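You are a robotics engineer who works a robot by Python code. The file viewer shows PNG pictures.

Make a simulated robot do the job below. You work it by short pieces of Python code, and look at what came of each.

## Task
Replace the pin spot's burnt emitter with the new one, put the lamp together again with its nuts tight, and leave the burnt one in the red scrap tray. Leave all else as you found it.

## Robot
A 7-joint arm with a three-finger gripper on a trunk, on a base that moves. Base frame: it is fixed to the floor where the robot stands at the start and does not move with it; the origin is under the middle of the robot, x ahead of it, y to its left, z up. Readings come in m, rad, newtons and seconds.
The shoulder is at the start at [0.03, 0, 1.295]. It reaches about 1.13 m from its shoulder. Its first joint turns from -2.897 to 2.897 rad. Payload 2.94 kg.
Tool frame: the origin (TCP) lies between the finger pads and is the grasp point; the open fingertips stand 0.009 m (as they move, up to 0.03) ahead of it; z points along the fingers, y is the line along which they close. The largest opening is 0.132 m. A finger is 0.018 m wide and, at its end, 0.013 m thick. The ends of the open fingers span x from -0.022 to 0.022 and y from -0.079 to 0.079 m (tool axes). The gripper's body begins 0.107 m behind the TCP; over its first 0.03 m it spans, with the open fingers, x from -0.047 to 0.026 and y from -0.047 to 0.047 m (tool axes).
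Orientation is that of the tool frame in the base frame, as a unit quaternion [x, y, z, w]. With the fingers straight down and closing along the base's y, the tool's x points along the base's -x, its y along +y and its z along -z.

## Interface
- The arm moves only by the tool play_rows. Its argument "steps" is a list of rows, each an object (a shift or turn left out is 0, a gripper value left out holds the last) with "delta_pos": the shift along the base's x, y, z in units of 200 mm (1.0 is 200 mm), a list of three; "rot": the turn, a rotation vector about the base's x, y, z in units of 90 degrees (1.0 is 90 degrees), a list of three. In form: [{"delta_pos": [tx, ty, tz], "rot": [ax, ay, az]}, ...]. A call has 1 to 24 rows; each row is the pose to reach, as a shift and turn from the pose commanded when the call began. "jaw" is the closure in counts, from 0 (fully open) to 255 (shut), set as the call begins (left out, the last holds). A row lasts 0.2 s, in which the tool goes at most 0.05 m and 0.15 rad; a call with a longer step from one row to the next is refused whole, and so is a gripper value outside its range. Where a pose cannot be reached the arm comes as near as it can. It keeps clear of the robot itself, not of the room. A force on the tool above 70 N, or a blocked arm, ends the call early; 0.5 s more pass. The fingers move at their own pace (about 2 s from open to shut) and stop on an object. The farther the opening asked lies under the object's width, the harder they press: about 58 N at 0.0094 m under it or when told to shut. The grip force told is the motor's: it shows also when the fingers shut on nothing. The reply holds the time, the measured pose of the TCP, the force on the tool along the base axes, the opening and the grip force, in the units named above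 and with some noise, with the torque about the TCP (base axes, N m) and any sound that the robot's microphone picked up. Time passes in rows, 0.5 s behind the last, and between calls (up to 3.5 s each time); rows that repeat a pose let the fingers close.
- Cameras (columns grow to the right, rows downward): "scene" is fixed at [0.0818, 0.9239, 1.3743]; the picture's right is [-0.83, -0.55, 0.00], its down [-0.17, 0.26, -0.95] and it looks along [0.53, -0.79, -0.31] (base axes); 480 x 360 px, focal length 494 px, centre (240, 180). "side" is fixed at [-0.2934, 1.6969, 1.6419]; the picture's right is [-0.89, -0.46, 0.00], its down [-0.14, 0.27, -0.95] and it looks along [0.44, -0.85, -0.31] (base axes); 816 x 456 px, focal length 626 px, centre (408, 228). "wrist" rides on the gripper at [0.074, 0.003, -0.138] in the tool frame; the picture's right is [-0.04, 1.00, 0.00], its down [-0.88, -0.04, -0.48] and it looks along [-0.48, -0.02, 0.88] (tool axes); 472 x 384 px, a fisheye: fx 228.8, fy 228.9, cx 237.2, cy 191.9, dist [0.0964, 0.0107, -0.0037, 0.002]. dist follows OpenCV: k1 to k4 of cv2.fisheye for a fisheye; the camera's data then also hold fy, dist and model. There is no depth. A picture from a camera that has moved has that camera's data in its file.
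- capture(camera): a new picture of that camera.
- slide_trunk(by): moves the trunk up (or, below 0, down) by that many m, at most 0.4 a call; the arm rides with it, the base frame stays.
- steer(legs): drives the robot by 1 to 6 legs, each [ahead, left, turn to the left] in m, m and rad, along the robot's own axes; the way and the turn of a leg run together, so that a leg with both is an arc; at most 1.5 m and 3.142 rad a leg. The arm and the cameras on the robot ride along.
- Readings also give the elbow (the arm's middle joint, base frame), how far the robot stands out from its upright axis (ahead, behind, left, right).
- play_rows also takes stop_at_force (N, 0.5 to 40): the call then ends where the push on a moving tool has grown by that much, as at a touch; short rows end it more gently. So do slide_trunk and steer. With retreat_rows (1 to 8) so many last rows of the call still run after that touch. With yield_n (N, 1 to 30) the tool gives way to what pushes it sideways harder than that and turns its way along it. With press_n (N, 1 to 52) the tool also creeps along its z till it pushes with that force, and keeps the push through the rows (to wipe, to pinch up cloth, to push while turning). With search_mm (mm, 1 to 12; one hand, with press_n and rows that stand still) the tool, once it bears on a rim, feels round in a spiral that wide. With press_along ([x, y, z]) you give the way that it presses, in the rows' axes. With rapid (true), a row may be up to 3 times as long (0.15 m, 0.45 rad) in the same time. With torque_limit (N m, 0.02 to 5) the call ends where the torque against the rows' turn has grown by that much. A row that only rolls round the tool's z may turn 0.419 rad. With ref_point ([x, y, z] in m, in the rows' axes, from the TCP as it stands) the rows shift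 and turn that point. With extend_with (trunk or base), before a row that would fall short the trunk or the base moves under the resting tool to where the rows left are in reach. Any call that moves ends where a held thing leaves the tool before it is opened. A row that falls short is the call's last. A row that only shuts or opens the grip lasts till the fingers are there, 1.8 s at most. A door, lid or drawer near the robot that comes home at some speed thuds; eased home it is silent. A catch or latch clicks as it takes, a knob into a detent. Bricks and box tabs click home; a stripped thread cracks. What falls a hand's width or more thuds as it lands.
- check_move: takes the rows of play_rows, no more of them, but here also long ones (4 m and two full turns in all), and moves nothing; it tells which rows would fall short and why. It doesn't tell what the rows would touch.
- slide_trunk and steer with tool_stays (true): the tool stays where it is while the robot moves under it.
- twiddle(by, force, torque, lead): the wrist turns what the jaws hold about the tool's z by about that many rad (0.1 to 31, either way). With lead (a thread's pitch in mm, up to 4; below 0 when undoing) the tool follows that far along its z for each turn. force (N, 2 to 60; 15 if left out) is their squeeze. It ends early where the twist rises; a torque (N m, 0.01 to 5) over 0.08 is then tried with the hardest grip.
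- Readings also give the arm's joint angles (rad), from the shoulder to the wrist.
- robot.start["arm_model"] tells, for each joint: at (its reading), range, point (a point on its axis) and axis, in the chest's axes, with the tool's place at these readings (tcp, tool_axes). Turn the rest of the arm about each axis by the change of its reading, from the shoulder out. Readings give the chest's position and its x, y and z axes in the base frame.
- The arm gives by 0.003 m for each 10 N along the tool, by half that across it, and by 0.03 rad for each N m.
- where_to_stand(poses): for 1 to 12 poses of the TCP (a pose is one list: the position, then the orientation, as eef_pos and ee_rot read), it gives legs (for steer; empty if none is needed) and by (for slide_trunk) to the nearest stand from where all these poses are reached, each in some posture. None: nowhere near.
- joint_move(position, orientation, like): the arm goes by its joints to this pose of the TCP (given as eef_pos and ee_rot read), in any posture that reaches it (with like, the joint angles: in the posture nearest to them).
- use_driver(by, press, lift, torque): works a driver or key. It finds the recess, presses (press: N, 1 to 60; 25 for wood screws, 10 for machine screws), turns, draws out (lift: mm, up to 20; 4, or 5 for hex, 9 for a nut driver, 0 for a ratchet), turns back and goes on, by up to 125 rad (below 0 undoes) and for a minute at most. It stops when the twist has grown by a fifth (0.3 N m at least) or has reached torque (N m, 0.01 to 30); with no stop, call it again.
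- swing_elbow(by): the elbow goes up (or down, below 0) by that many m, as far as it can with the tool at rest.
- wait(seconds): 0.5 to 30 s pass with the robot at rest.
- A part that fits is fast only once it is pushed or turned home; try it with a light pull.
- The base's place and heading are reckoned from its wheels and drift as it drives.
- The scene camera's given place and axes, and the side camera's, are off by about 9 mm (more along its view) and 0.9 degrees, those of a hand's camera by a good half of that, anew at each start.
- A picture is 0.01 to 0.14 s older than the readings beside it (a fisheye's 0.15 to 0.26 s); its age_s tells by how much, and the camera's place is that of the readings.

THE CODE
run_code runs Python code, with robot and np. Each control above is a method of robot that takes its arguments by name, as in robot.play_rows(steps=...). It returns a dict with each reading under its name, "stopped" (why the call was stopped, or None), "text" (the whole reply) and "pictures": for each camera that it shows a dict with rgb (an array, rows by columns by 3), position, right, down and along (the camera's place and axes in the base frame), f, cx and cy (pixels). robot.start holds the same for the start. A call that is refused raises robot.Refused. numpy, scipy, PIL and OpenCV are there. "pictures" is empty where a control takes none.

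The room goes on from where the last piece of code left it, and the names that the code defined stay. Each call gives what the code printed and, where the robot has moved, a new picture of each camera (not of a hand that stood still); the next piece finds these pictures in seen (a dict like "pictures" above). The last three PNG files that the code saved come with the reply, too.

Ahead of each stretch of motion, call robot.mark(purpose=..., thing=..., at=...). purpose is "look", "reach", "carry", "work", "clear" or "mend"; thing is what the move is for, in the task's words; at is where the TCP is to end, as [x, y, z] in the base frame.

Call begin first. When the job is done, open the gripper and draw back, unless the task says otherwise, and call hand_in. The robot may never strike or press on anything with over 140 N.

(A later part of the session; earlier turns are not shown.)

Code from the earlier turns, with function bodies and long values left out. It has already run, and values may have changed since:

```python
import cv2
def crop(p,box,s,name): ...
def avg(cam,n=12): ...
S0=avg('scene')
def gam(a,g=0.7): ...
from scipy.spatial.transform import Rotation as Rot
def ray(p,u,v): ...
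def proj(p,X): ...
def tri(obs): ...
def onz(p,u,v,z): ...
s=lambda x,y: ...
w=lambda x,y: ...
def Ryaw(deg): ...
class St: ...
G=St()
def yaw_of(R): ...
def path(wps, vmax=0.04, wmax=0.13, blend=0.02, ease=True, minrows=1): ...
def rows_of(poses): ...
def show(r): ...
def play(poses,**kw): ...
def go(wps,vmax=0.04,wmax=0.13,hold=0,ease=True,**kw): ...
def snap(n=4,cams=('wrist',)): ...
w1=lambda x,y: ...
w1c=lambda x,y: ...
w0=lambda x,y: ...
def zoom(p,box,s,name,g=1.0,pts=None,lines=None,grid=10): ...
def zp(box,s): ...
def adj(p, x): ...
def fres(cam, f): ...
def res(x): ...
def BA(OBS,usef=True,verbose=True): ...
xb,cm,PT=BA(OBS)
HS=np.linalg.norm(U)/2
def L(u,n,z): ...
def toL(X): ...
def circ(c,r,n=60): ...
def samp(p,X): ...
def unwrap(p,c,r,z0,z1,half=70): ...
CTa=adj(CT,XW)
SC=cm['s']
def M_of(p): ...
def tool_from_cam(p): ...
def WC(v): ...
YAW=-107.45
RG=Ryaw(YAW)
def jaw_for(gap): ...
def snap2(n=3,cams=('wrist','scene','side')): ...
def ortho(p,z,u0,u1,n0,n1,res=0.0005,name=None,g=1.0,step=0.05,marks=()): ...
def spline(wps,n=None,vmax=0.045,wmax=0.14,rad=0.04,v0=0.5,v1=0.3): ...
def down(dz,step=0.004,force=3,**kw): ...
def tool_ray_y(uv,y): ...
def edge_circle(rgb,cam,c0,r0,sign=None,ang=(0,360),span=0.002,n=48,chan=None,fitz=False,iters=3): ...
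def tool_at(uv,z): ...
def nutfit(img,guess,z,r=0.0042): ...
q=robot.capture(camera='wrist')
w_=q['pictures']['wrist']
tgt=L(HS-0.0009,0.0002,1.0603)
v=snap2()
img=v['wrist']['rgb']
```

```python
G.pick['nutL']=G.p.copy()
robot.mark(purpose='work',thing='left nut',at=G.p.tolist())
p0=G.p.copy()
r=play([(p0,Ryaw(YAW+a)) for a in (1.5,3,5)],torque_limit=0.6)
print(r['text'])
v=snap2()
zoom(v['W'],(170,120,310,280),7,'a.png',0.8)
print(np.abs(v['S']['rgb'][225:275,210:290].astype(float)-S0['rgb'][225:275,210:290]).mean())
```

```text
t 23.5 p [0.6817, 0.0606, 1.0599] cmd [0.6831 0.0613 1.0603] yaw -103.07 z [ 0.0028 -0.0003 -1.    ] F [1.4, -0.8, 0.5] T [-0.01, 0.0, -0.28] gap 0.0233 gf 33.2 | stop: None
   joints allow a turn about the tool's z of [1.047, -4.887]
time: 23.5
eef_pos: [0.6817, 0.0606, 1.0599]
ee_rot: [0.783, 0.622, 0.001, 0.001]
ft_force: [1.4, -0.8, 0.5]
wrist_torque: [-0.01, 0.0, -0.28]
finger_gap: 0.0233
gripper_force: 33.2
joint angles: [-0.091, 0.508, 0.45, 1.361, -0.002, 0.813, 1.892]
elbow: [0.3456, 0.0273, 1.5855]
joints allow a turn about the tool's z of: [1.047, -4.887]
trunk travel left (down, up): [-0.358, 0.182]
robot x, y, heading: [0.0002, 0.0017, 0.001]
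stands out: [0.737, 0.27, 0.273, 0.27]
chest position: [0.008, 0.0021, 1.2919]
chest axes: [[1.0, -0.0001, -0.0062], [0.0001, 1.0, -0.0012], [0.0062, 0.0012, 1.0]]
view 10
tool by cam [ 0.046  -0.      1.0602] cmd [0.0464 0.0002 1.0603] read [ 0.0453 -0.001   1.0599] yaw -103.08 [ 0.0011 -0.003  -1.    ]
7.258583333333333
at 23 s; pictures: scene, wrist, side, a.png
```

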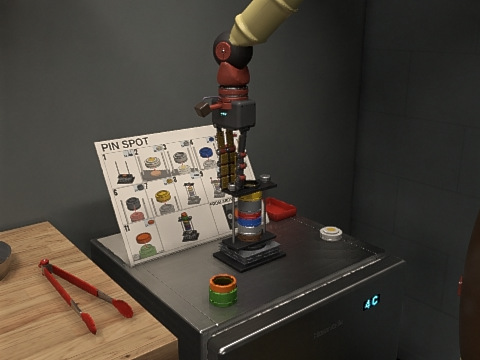

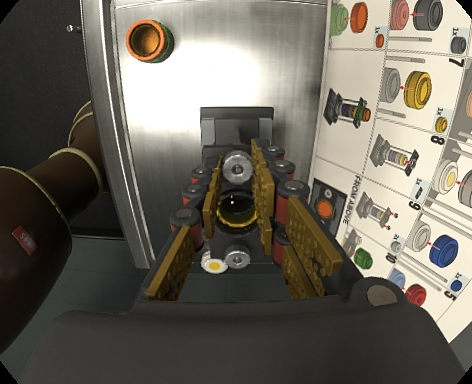

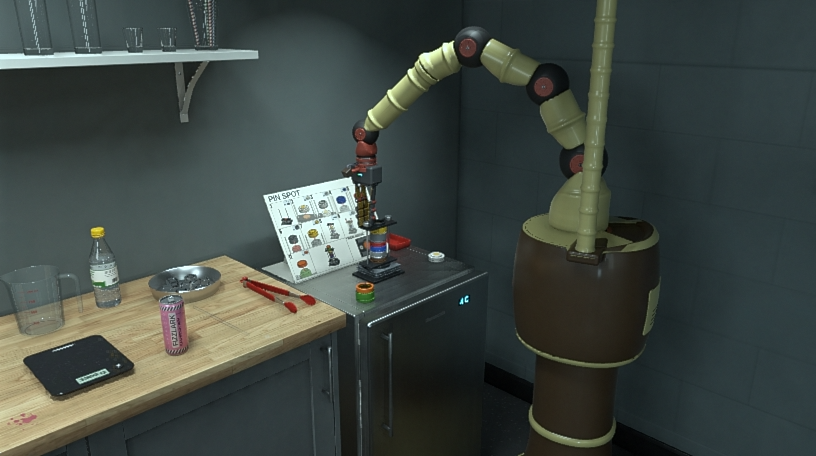

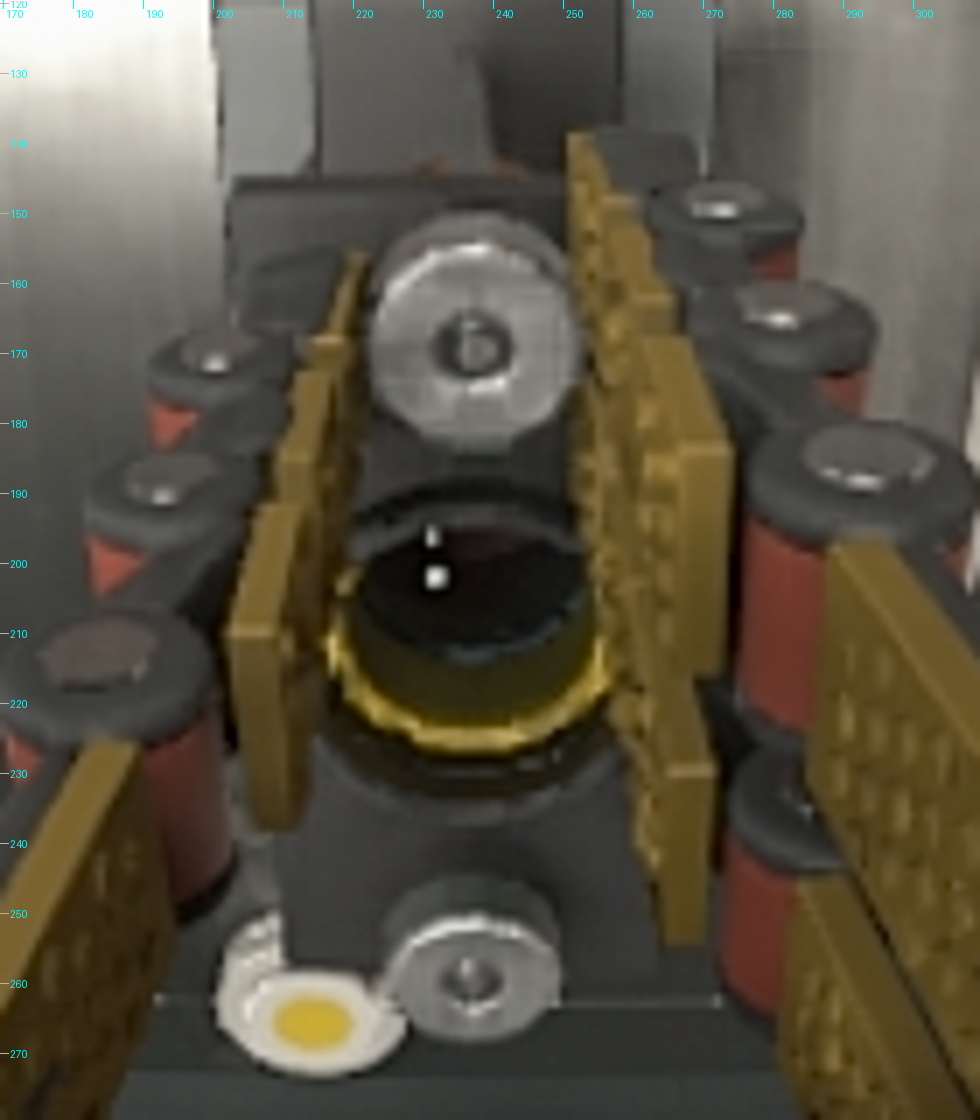

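```python
def shift_of(a,b,box):
    A=cv2.cvtColor(a,cv2.COLOR_RGB2GRAY).astype(np.float32); B=cv2.cvtColor(b,cv2.COLOR_RGB2GRAY).astype(np.float32)
    t=A[box[1]:box[3],box[0]:box[2]]; W_=np.array([[1,0,box[0]],[0,1,box[1]]],np.float32)
    cc,W_=cv2.findTransformECC(t,B,W_,cv2.MOTION_TRANSLATION,(3,100,1e-6),None,1)
    return np.round(W_[:,2]-box[:2],2),round(cc,3)
def lampcheck(v):
    for box in ((208,248,220,261),(234,265,248,276),(278,248,290,260)):
        try: print('base corner shift px',shift_of(S0['rgb'],v['S']['rgb'],box))
        except Exception as e: print('n/a')
lampcheck(v)
im=np.hstack([gam(x[165:280,205:295],0.6) for x in (G.views[9]['S']['rgb'],v['S']['rgb'])]); zoom(im,(0,0,180,115),8,'a.png',grid=0)
```

```text
base corner shift px (array([ 0.01, -0.  ]), 0.999)
base corner shift px (array([-0.03,  0.05]), 0.992)
base corner shift px (array([-0.11,  0.05]), 0.958)
at 23 s; pictures: a.png
```

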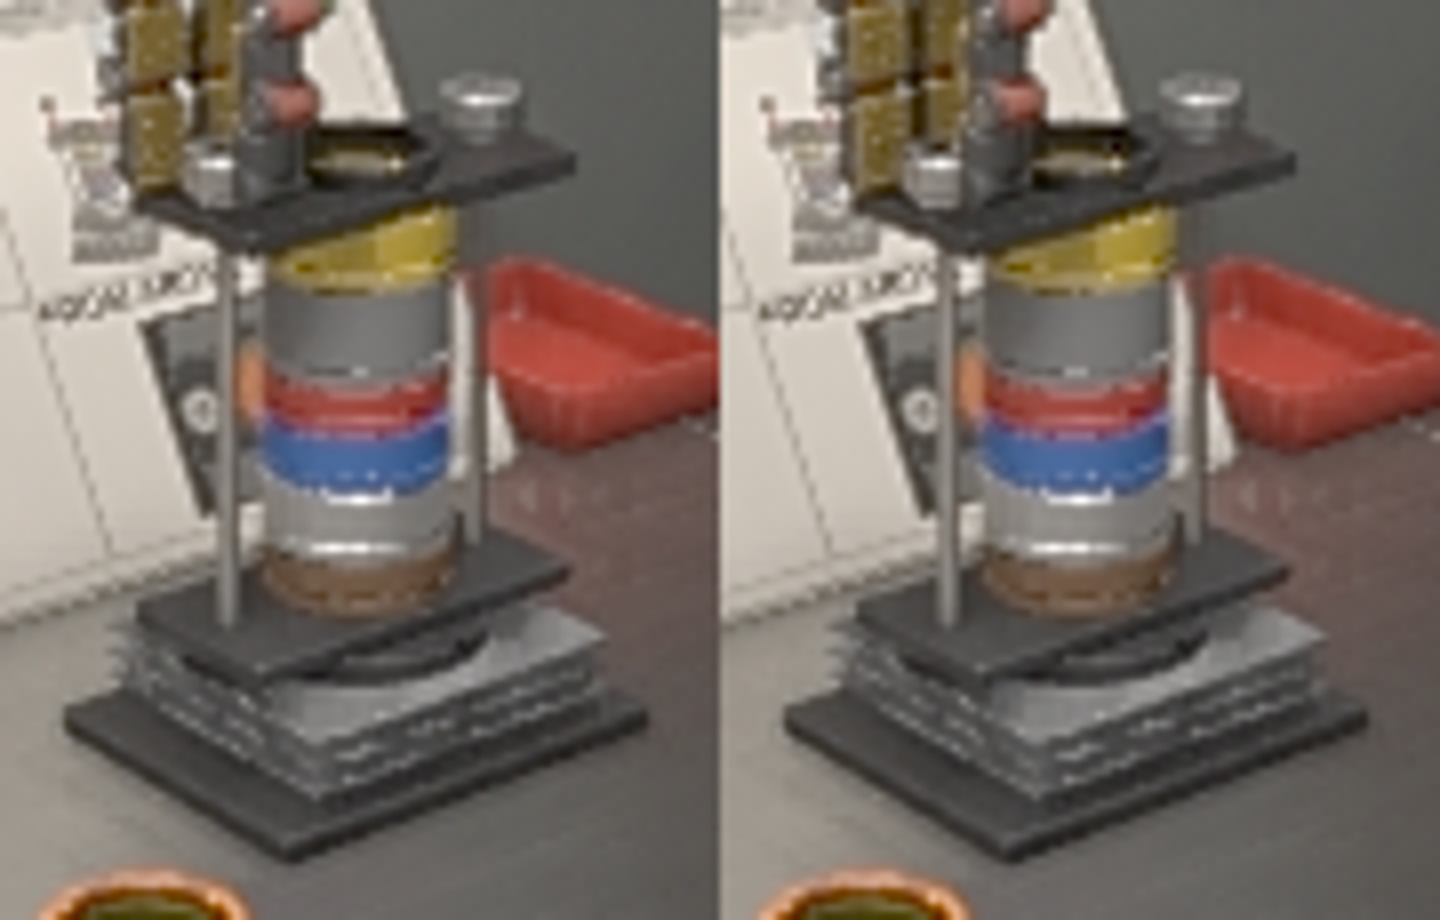

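```python
v9=G.views[9]; v8=G.views[8]
def ov(v,dx,dy,zn,zs_,name):
    Ls=[circ([dx,dy,zn],0.0118),circ([dx-HS,dy,zs_],0.0215),circ([dx-HS,dy,zs_],0.0185),circ([dx-2*HS,dy,zn],0.0118),circ([dx-2*HS,dy,zn+0.0145],0.0118)]
    zoom(v['W'],(195,140,280,275),9,name,0.55,lines=[proj(CTa,l) for l in Ls])
ov(v8,-0.0008,-0.0018,0.023,0.032,'a.png')
zoom(v8['W'],(195,140,280,275),9,'b.png',0.5)
Ls=[circ(L(0,0,1.0305),0.021),circ(L(0,0,1.0245),0.021),circ(L(-HS,0,1.039),0.0118),circ(L(-HS,0,1.0245),0.0118),np.array([L(a,b,1.0245) for a,b in ((0.061,0.028),(0.061,-0.028),(-0.061,-0.028),(-0.061,0.028),(0.061,0.028))])]
zoom(G.views[5]['S'],(215,168,282,202),20,'c.png',0.5,lines=[proj(SC,l) for l in Ls])
```

```text
at 23 s; pictures: a.png, b.png, c.png
```

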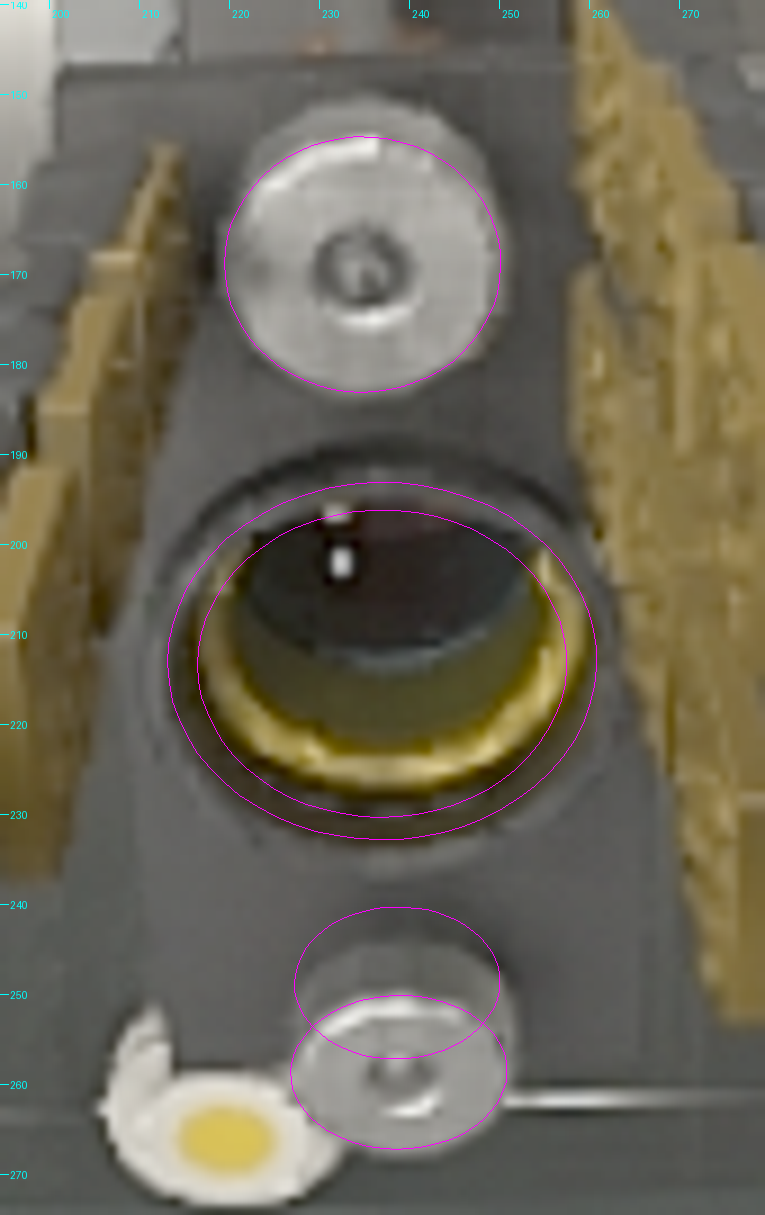

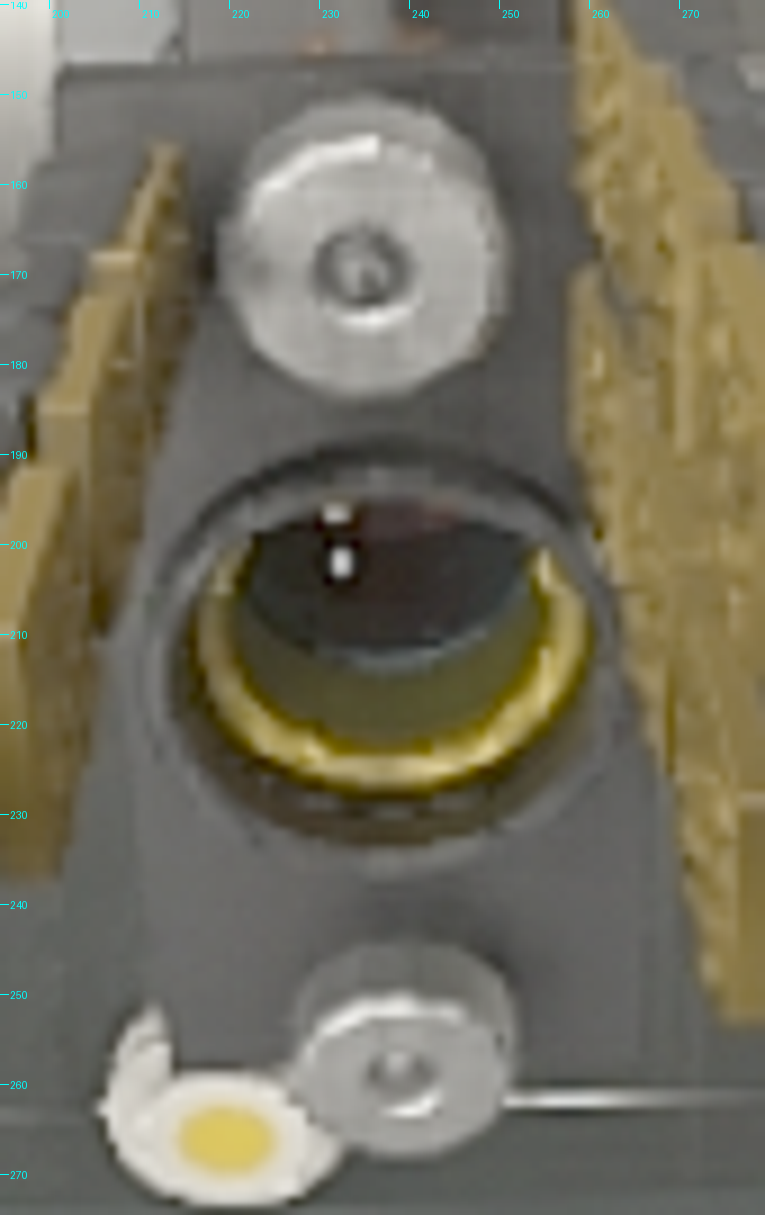

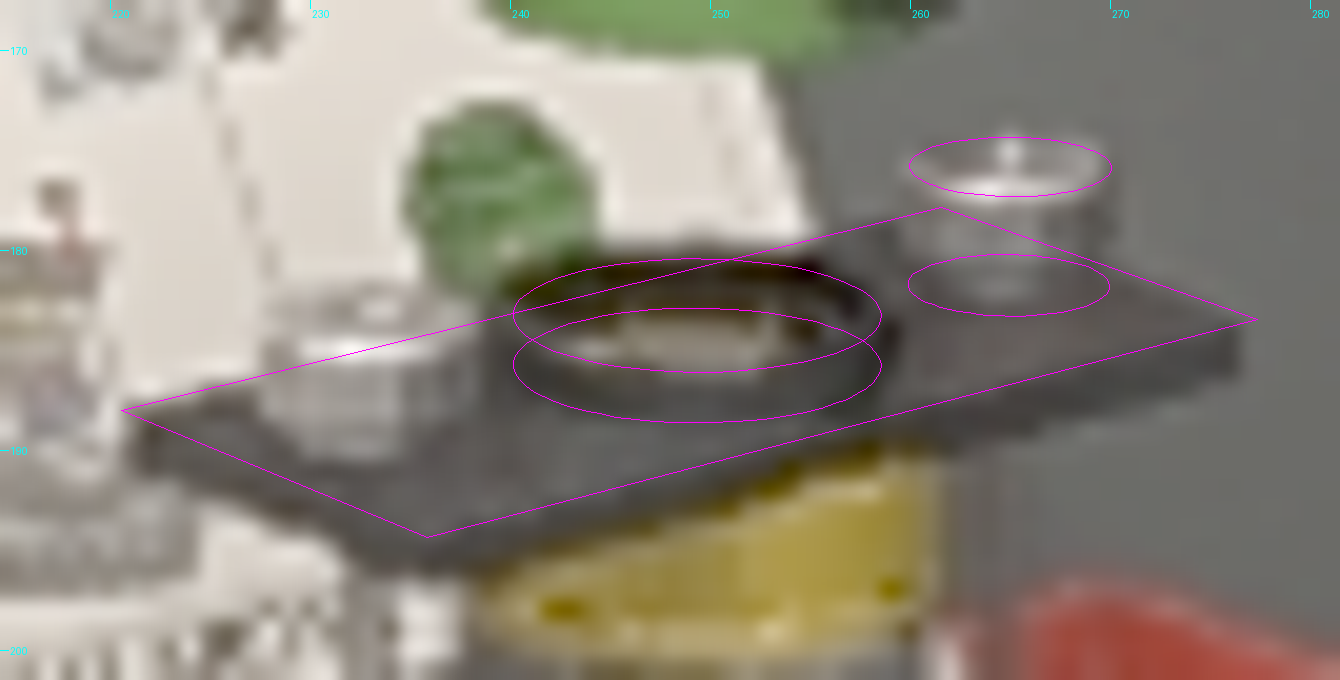

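```python
r=play([(p0,Ryaw(YAW+a)) for a in (5,8,14,22,30,38,42)],torque_limit=0.5,jaw=jaw_for(0.012))
v=snap2(); lampcheck(v)
zoom(v['W'],(170,120,310,280),7,'a.png',0.8)
```

```text
t 25.7 p [0.6835, 0.0598, 1.0599] cmd [0.6831 0.0613 1.0603] yaw -65.76 z [ 0.0034 -0.0022 -1.    ] F [0.7, -3.4, 0.0] T [0.07, -0.06, -0.2] gap 0.0228 gf 56.1 | stop: None
   joints allow a turn about the tool's z of [1.745, -4.189]
view 11
tool by cam [0.0466 0.0016 1.0602] cmd [0.0464 0.0002 1.0603] read [0.0451 0.001  1.0599] yaw -65.48 [ 0.0035 -0.0058 -1.    ]
base corner shift px (array([0.  , 0.03]), 0.998)
base corner shift px (array([-0.03,  0.04]), 0.992)
base corner shift px (array([-0.08,  0.  ]), 0.956)
at 26 s; pictures: scene, wrist, side, a.png
```

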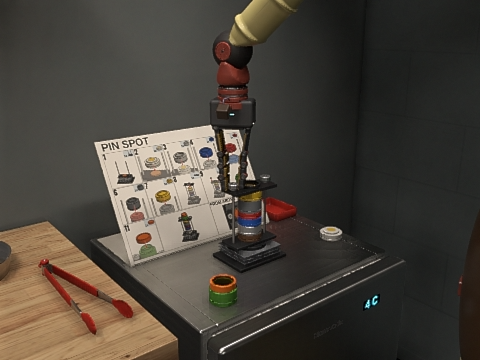

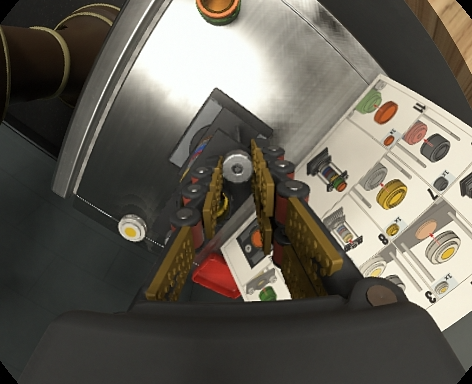

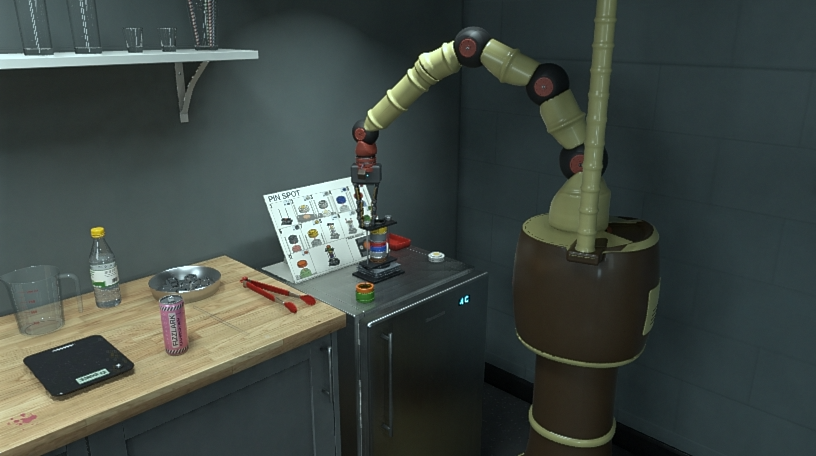

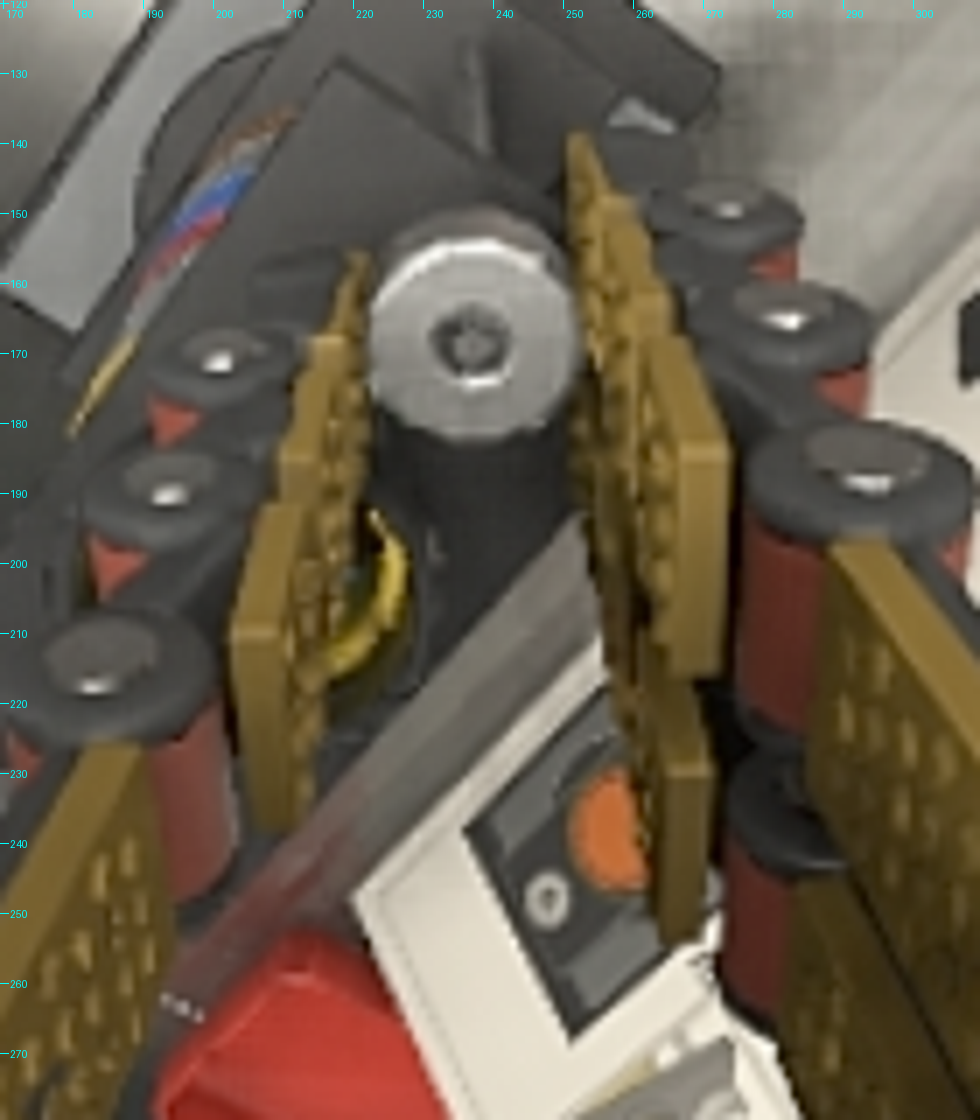

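```python
p1=L(HS-0.0012,0.0002,1.0623); R1=G.R
r=play([(G.p,G.R),(p1,R1)],jaw=jaw_for(0.030))
def tw(**kw):
    r=robot.twiddle(**kw); G.last=r; G.log.append(dict(r)); G.p=np.array(r['eef_pos'],float); G.R=Rot.from_quat(r['ee_rot']); show(r); return r
r=tw(by=-12.56,force=25,torque=0.45,lead=-1.0); print(r['text'])
v=snap2(); lampcheck(v)
zoom(v['W'],(170,120,310,280),7,'a.png',0.8); zoom(v['S'],(205,150,285,210),12,'b.png',0.6)
```

```text
t 26.9 p [0.6814, 0.0596, 1.0635] cmd [0.6831 0.061  1.0623] yaw -65.50 z [-0.0017  0.0011 -1.    ] F [-0.5, 0.5, 0.9] T [0.03, 0.0, -0.03] gap 0.0297 gf 0.0 | stop: None
   joints allow a turn about the tool's z of [1.745, -4.189]
t 77.0 p [0.6814, 0.0601, 1.0672] cmd [0.6814 0.0601 1.0672] yaw 126.26 z [-0.0108 -0.0035 -0.9999] F [0.1, 0.4, -0.3] T [0.01, 0.0, 0.02] gap 0.035 gf 0.0 | stop: None
   mean force [0.23, -0.47, -0.29]
   fingers rolled -12.566
   strokes 6
time: 77.0
eef_pos: [0.6814, 0.0601, 1.0672]
ee_rot: [0.892, -0.452, -0.004, 0.004]
ft_force: [0.1, 0.4, -0.3]
mean force: [0.23, -0.47, -0.29]
wrist_torque: [0.01, 0.0, 0.02]
finger_gap: 0.035
gripper_force: 0.0
joint angles: [-0.093, 0.49, 0.482, 1.325, -0.002, 0.848, -2.11]
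elbow: [0.3432, 0.0277, 1.583]
trunk travel left (down, up): [-0.358, 0.182]
robot x, y, heading: [0.0002, 0.0017, 0.001]
stands out: [0.746, 0.27, 0.273, 0.27]
chest position: [0.0071, 0.002, 1.2933]
chest axes: [[1.0, 0.0, -0.0057], [0.0, 1.0, -0.0014], [0.0057, 0.0014, 1.0]]
fingers rolled: -12.566
strokes: 6
view 12
tool by cam [0.0466 0.0006 1.0661] cmd [ 0.0448 -0.0011  1.0672] read [ 0.0448 -0.0011  1.0672] yaw 126.33 [-0.009  -0.0019 -1.    ]
base corner shift px (array([0.17, 0.19]), 0.995)
base corner shift px (array([0.37, 0.09]), 0.989)
base corner shift px (array([-0.12,  0.02]), 0.918)
at 77 s; pictures: scene, wrist, side, a.png, b.png
```

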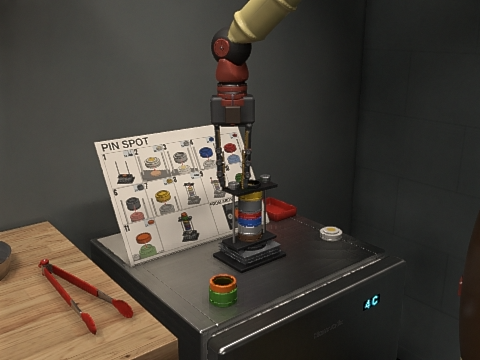

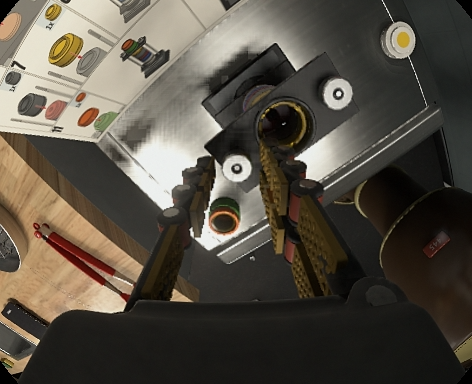

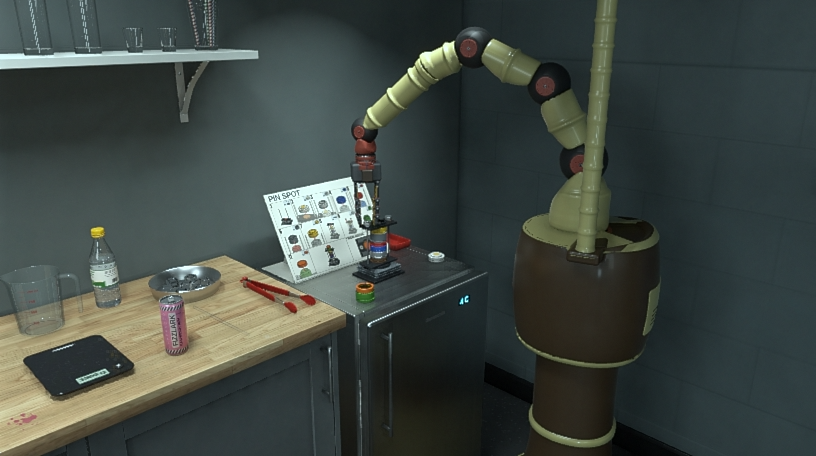

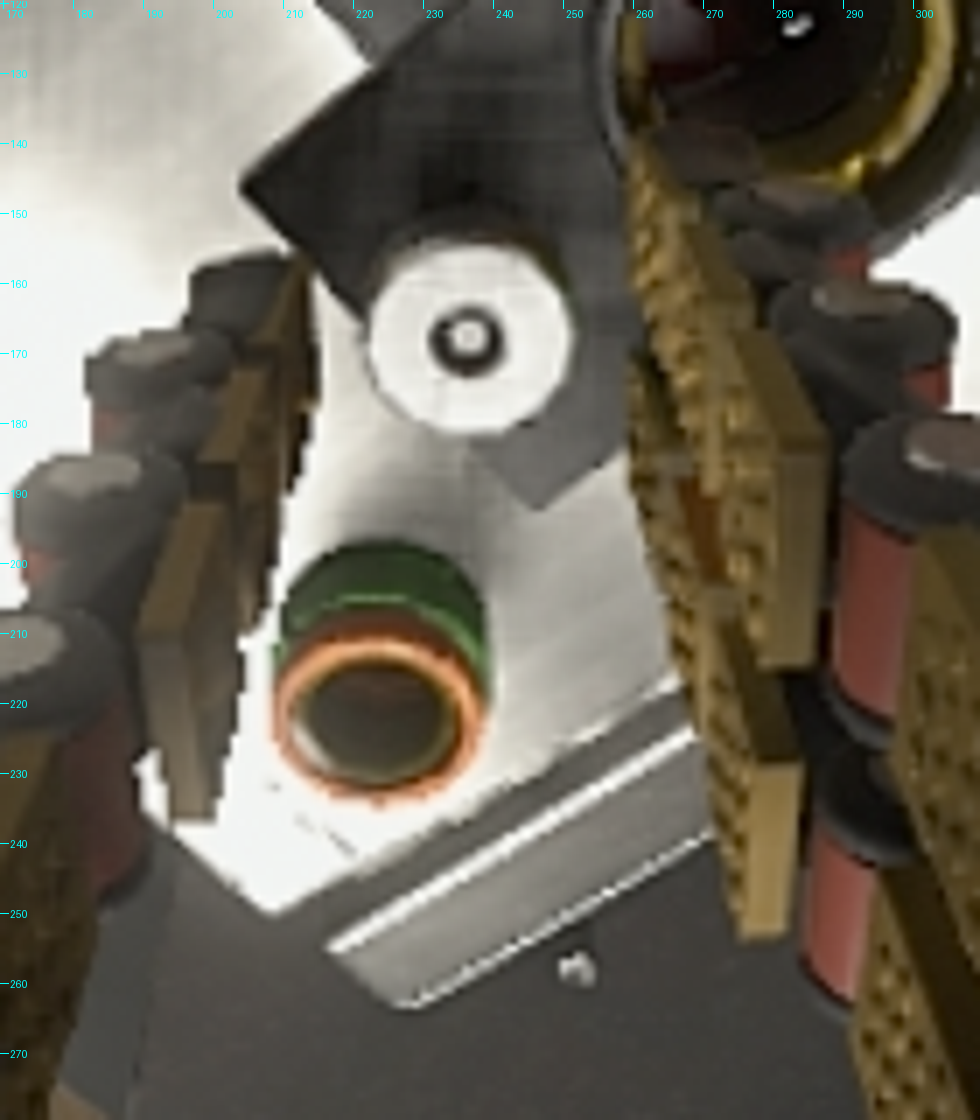

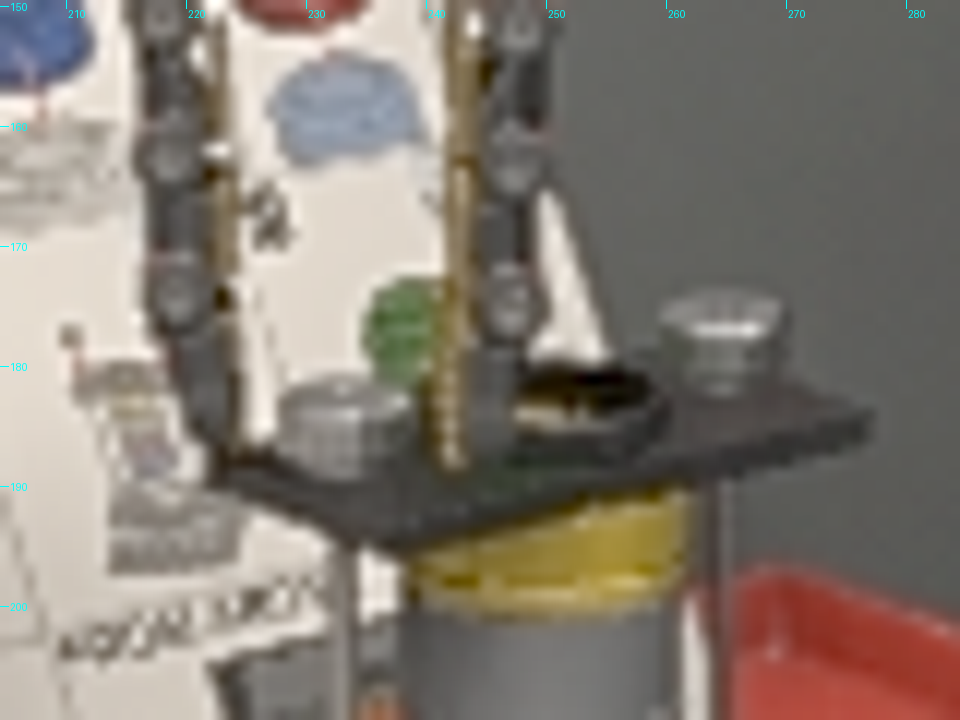

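```python
im=np.hstack([gam(x[165:280,205:295],0.6) for x in (G.views[5]['S']['rgb'],v['S']['rgb'])]); zoom(im,(0,0,180,115),8,'a.png',grid=0)
im=np.vstack([gam(x[170:203,215:283],0.55) for x in (G.views[5]['S']['rgb'],v['S']['rgb'])]); zoom(im,(0,0,68,66),18,'b.png',grid=5)
W=v['W']
Ls=[circ(L(HS,0,1.041),0.0118),circ(L(-HS,0,1.039),0.0118),circ(L(0,0,1.031),0.0235),np.array([L(a,b,1.0245) for a,b in ((0.06,0.028),(0.06,-0.028),(-0.06,-0.028),(-0.06,0.028),(0.06,0.028))]),np.array([L(a,b,0.8545) for a,b in ((0.069,0.054),(0.069,-0.054),(-0.069,-0.054),(-0.069,0.054),(0.069,0.054))]),circ(PT['emit'],0.011)]
zoom(W,(190,10,425,205),6,'c.png',0.7,lines=[proj(W,l) for l in Ls])
```

```text
at 77 s; pictures: a.png, b.png, c.png
```

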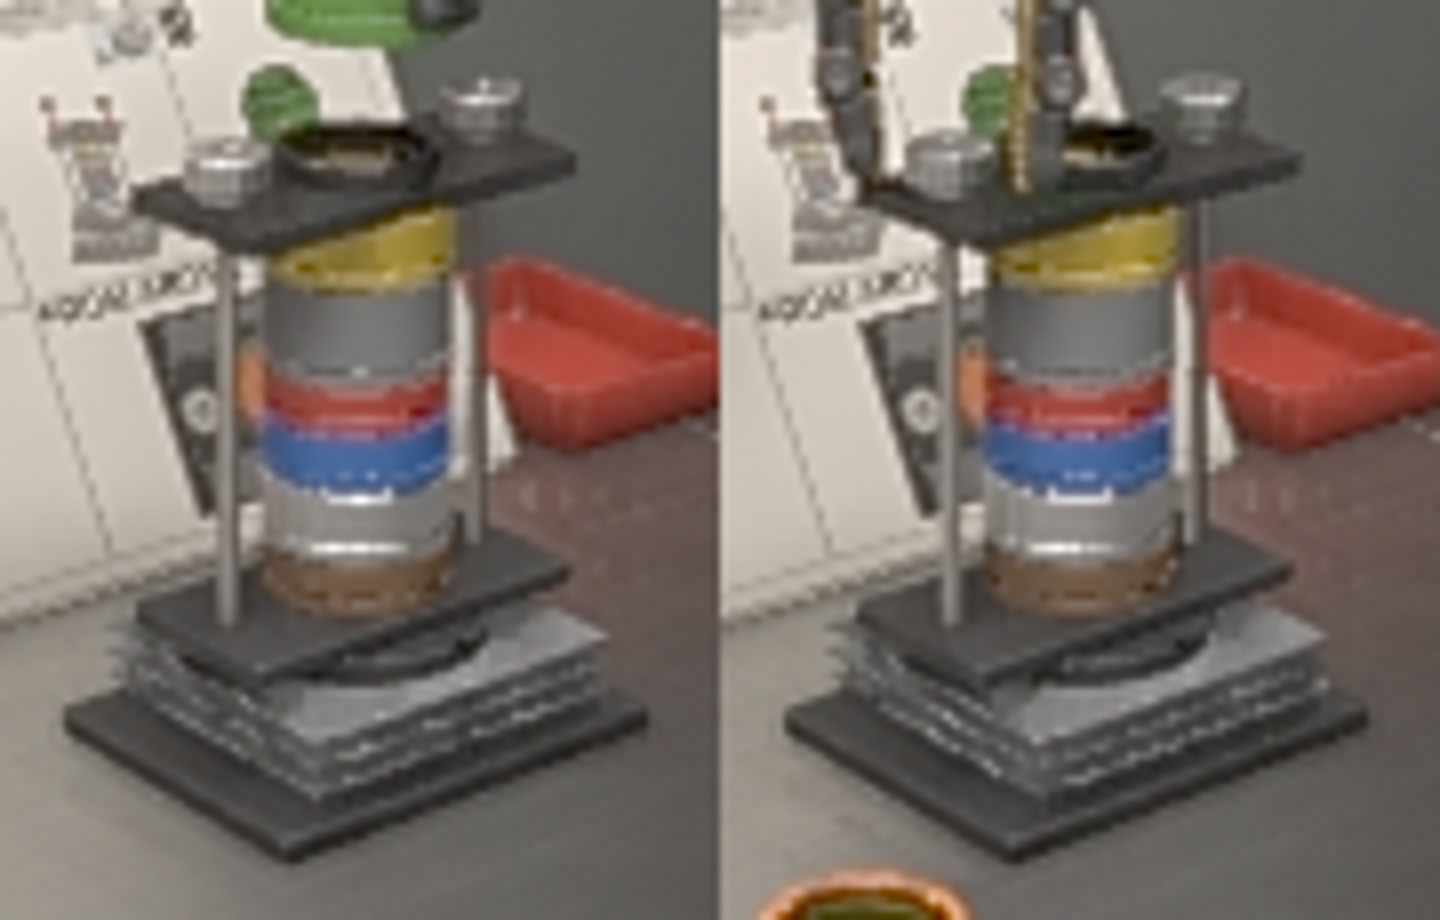

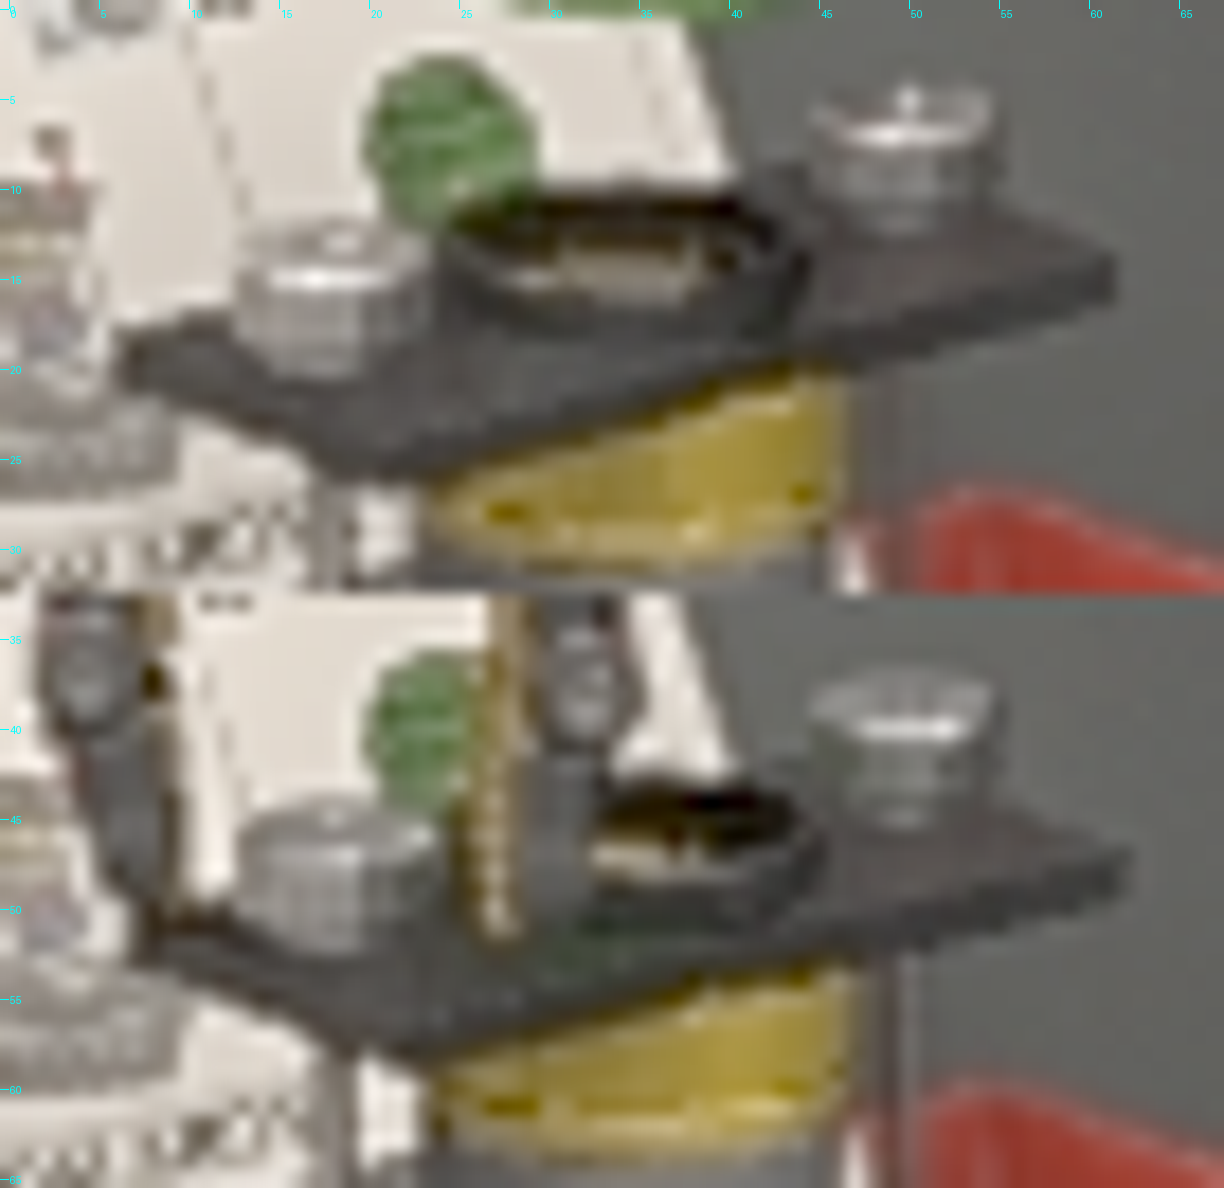

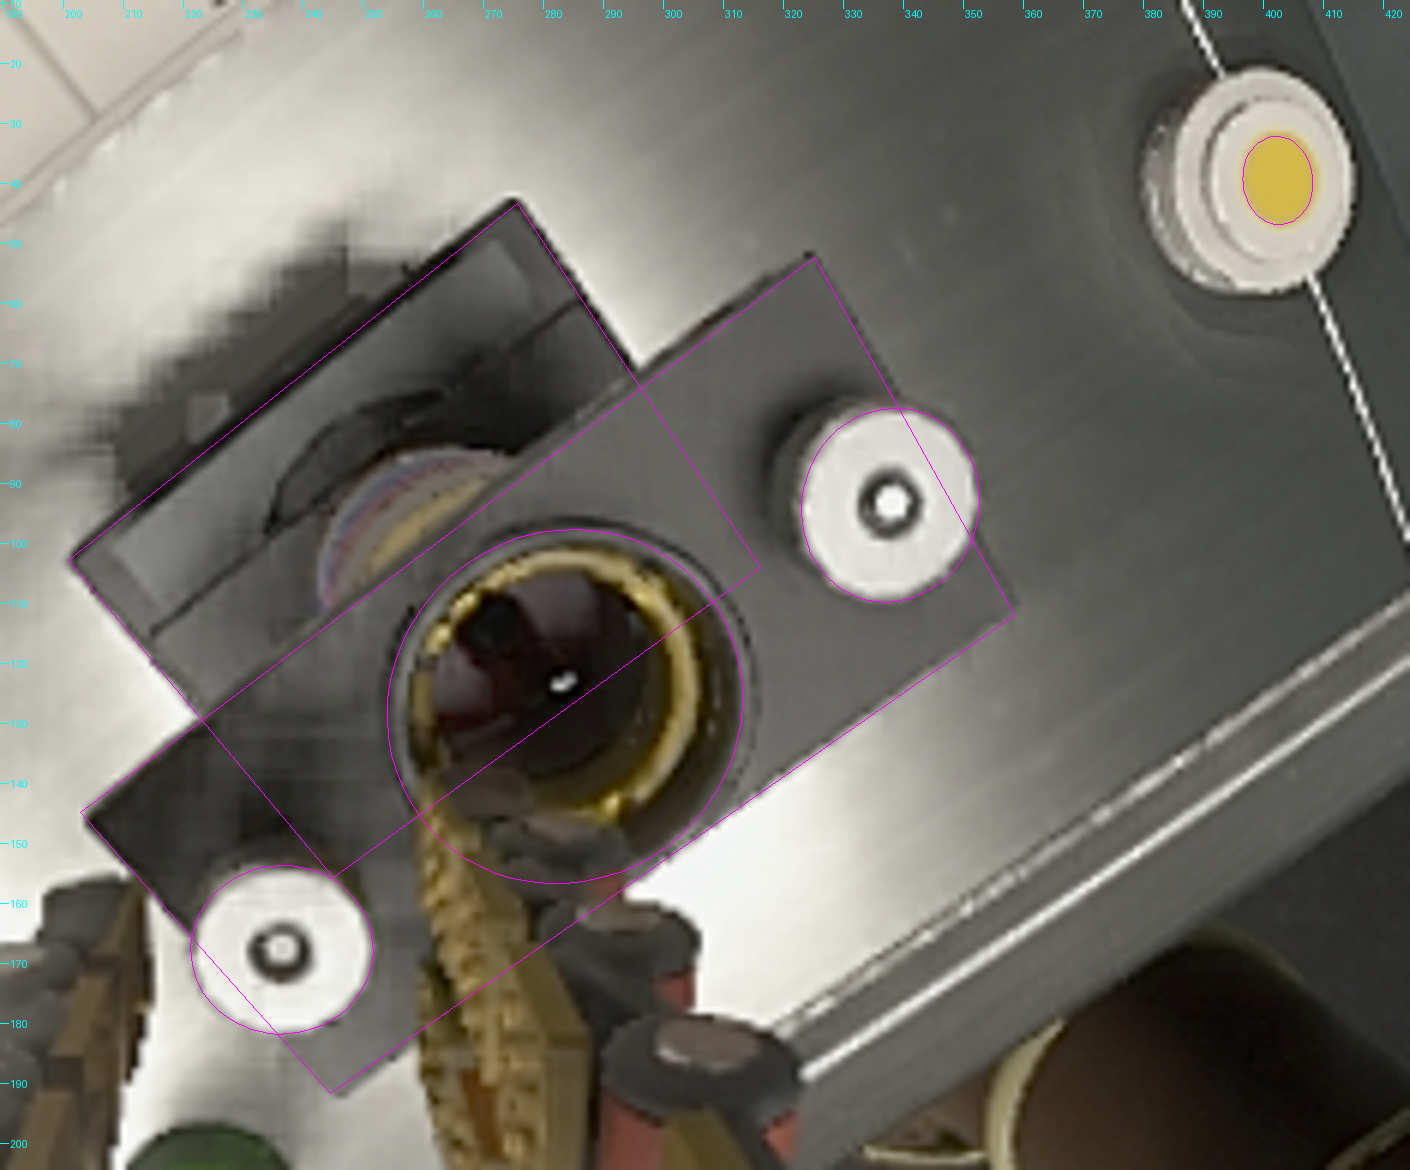

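```python
def rel(d,n=1,**kw): return play([(G.p+np.array(d,float)*(i+1)/n,G.R) for i in range(n)],**kw)
print(nutfit(v['wrist']['rgb'],(0,0),0.025))
r=rel([0,0,-0.0035])
r=tw(by=-18.8,force=15,lead=-1.0); print(r['text'])
v=snap2(); lampcheck(v)
zoom(v['W'],(170,120,310,280),7,'a.png',0.8); zoom(v['S'],(205,150,285,210),12,'b.png',0.6)
```

```text
(array([-0.001 , -0.0006,  0.025 ]), np.float64(0.00430590998191277), np.float64(8.965061069991829e-05), 48)
t 77.5 p [0.6826, 0.0619, 1.0666] cmd [0.6814 0.0601 1.0637] yaw 126.26 z [-0.009  -0.0044 -0.9999] F [-1.1, -0.8, 5.7] T [-0.13, 0.07, -0.03] gap 0.035 gf 0.3 | stop: None
   joints allow a turn about the tool's z of [5.061, -0.873]
t 131.2 p [0.6821, 0.0613, 1.0733] cmd [0.6821 0.0613 1.0733] yaw 156.34 z [-0.0013 -0.0161 -0.9999] F [0.5, -1.4, -0.1] T [-0.05, 0.01, -0.04] gap 0.0227 gf 58.2 | stop: it has come off its thread and is still held
   fingers rolled -13.09
   strokes 5
time: 131.2
eef_pos: [0.6821, 0.0613, 1.0733]
ee_rot: [0.979, -0.205, 0.001, 0.008]
ft_force: [0.5, -1.4, -0.1]
wrist_torque: [-0.05, 0.01, -0.04]
finger_gap: 0.0227
gripper_force: 58.2
joint angles: [-0.099, 0.473, 0.49, 1.323, -0.019, 0.852, -2.616]
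elbow: [0.3368, 0.0307, 1.5855]
trunk travel left (down, up): [-0.358, 0.182]
robot x, y, heading: [0.0002, 0.0017, 0.001]
stands out: [0.773, 0.27, 0.273, 0.27]
chest position: [0.006, 0.0013, 1.2936]
chest axes: [[1.0, -0.0001, -0.0057], [0.0001, 1.0, -0.0012], [0.0057, 0.0012, 1.0]]
fingers rolled: -13.09
strokes: 5
stopped: it has come off its thread and is still held
view 13
tool by cam [0.0477 0.     1.0732] cmd [ 0.0461 -0.0008  1.0733] read [ 0.0461 -0.0008  1.0733] yaw 156.28 [-0.0025 -0.0128 -0.9999]
base corner shift px (array([0.19, 0.16]), 0.995)
base corner shift px (array([0.4 , 0.12]), 0.989)
base corner shift px (array([-0.43,  0.14]), 0.837)
at 131 s; pictures: scene, wrist, side, a.png, b.png
```

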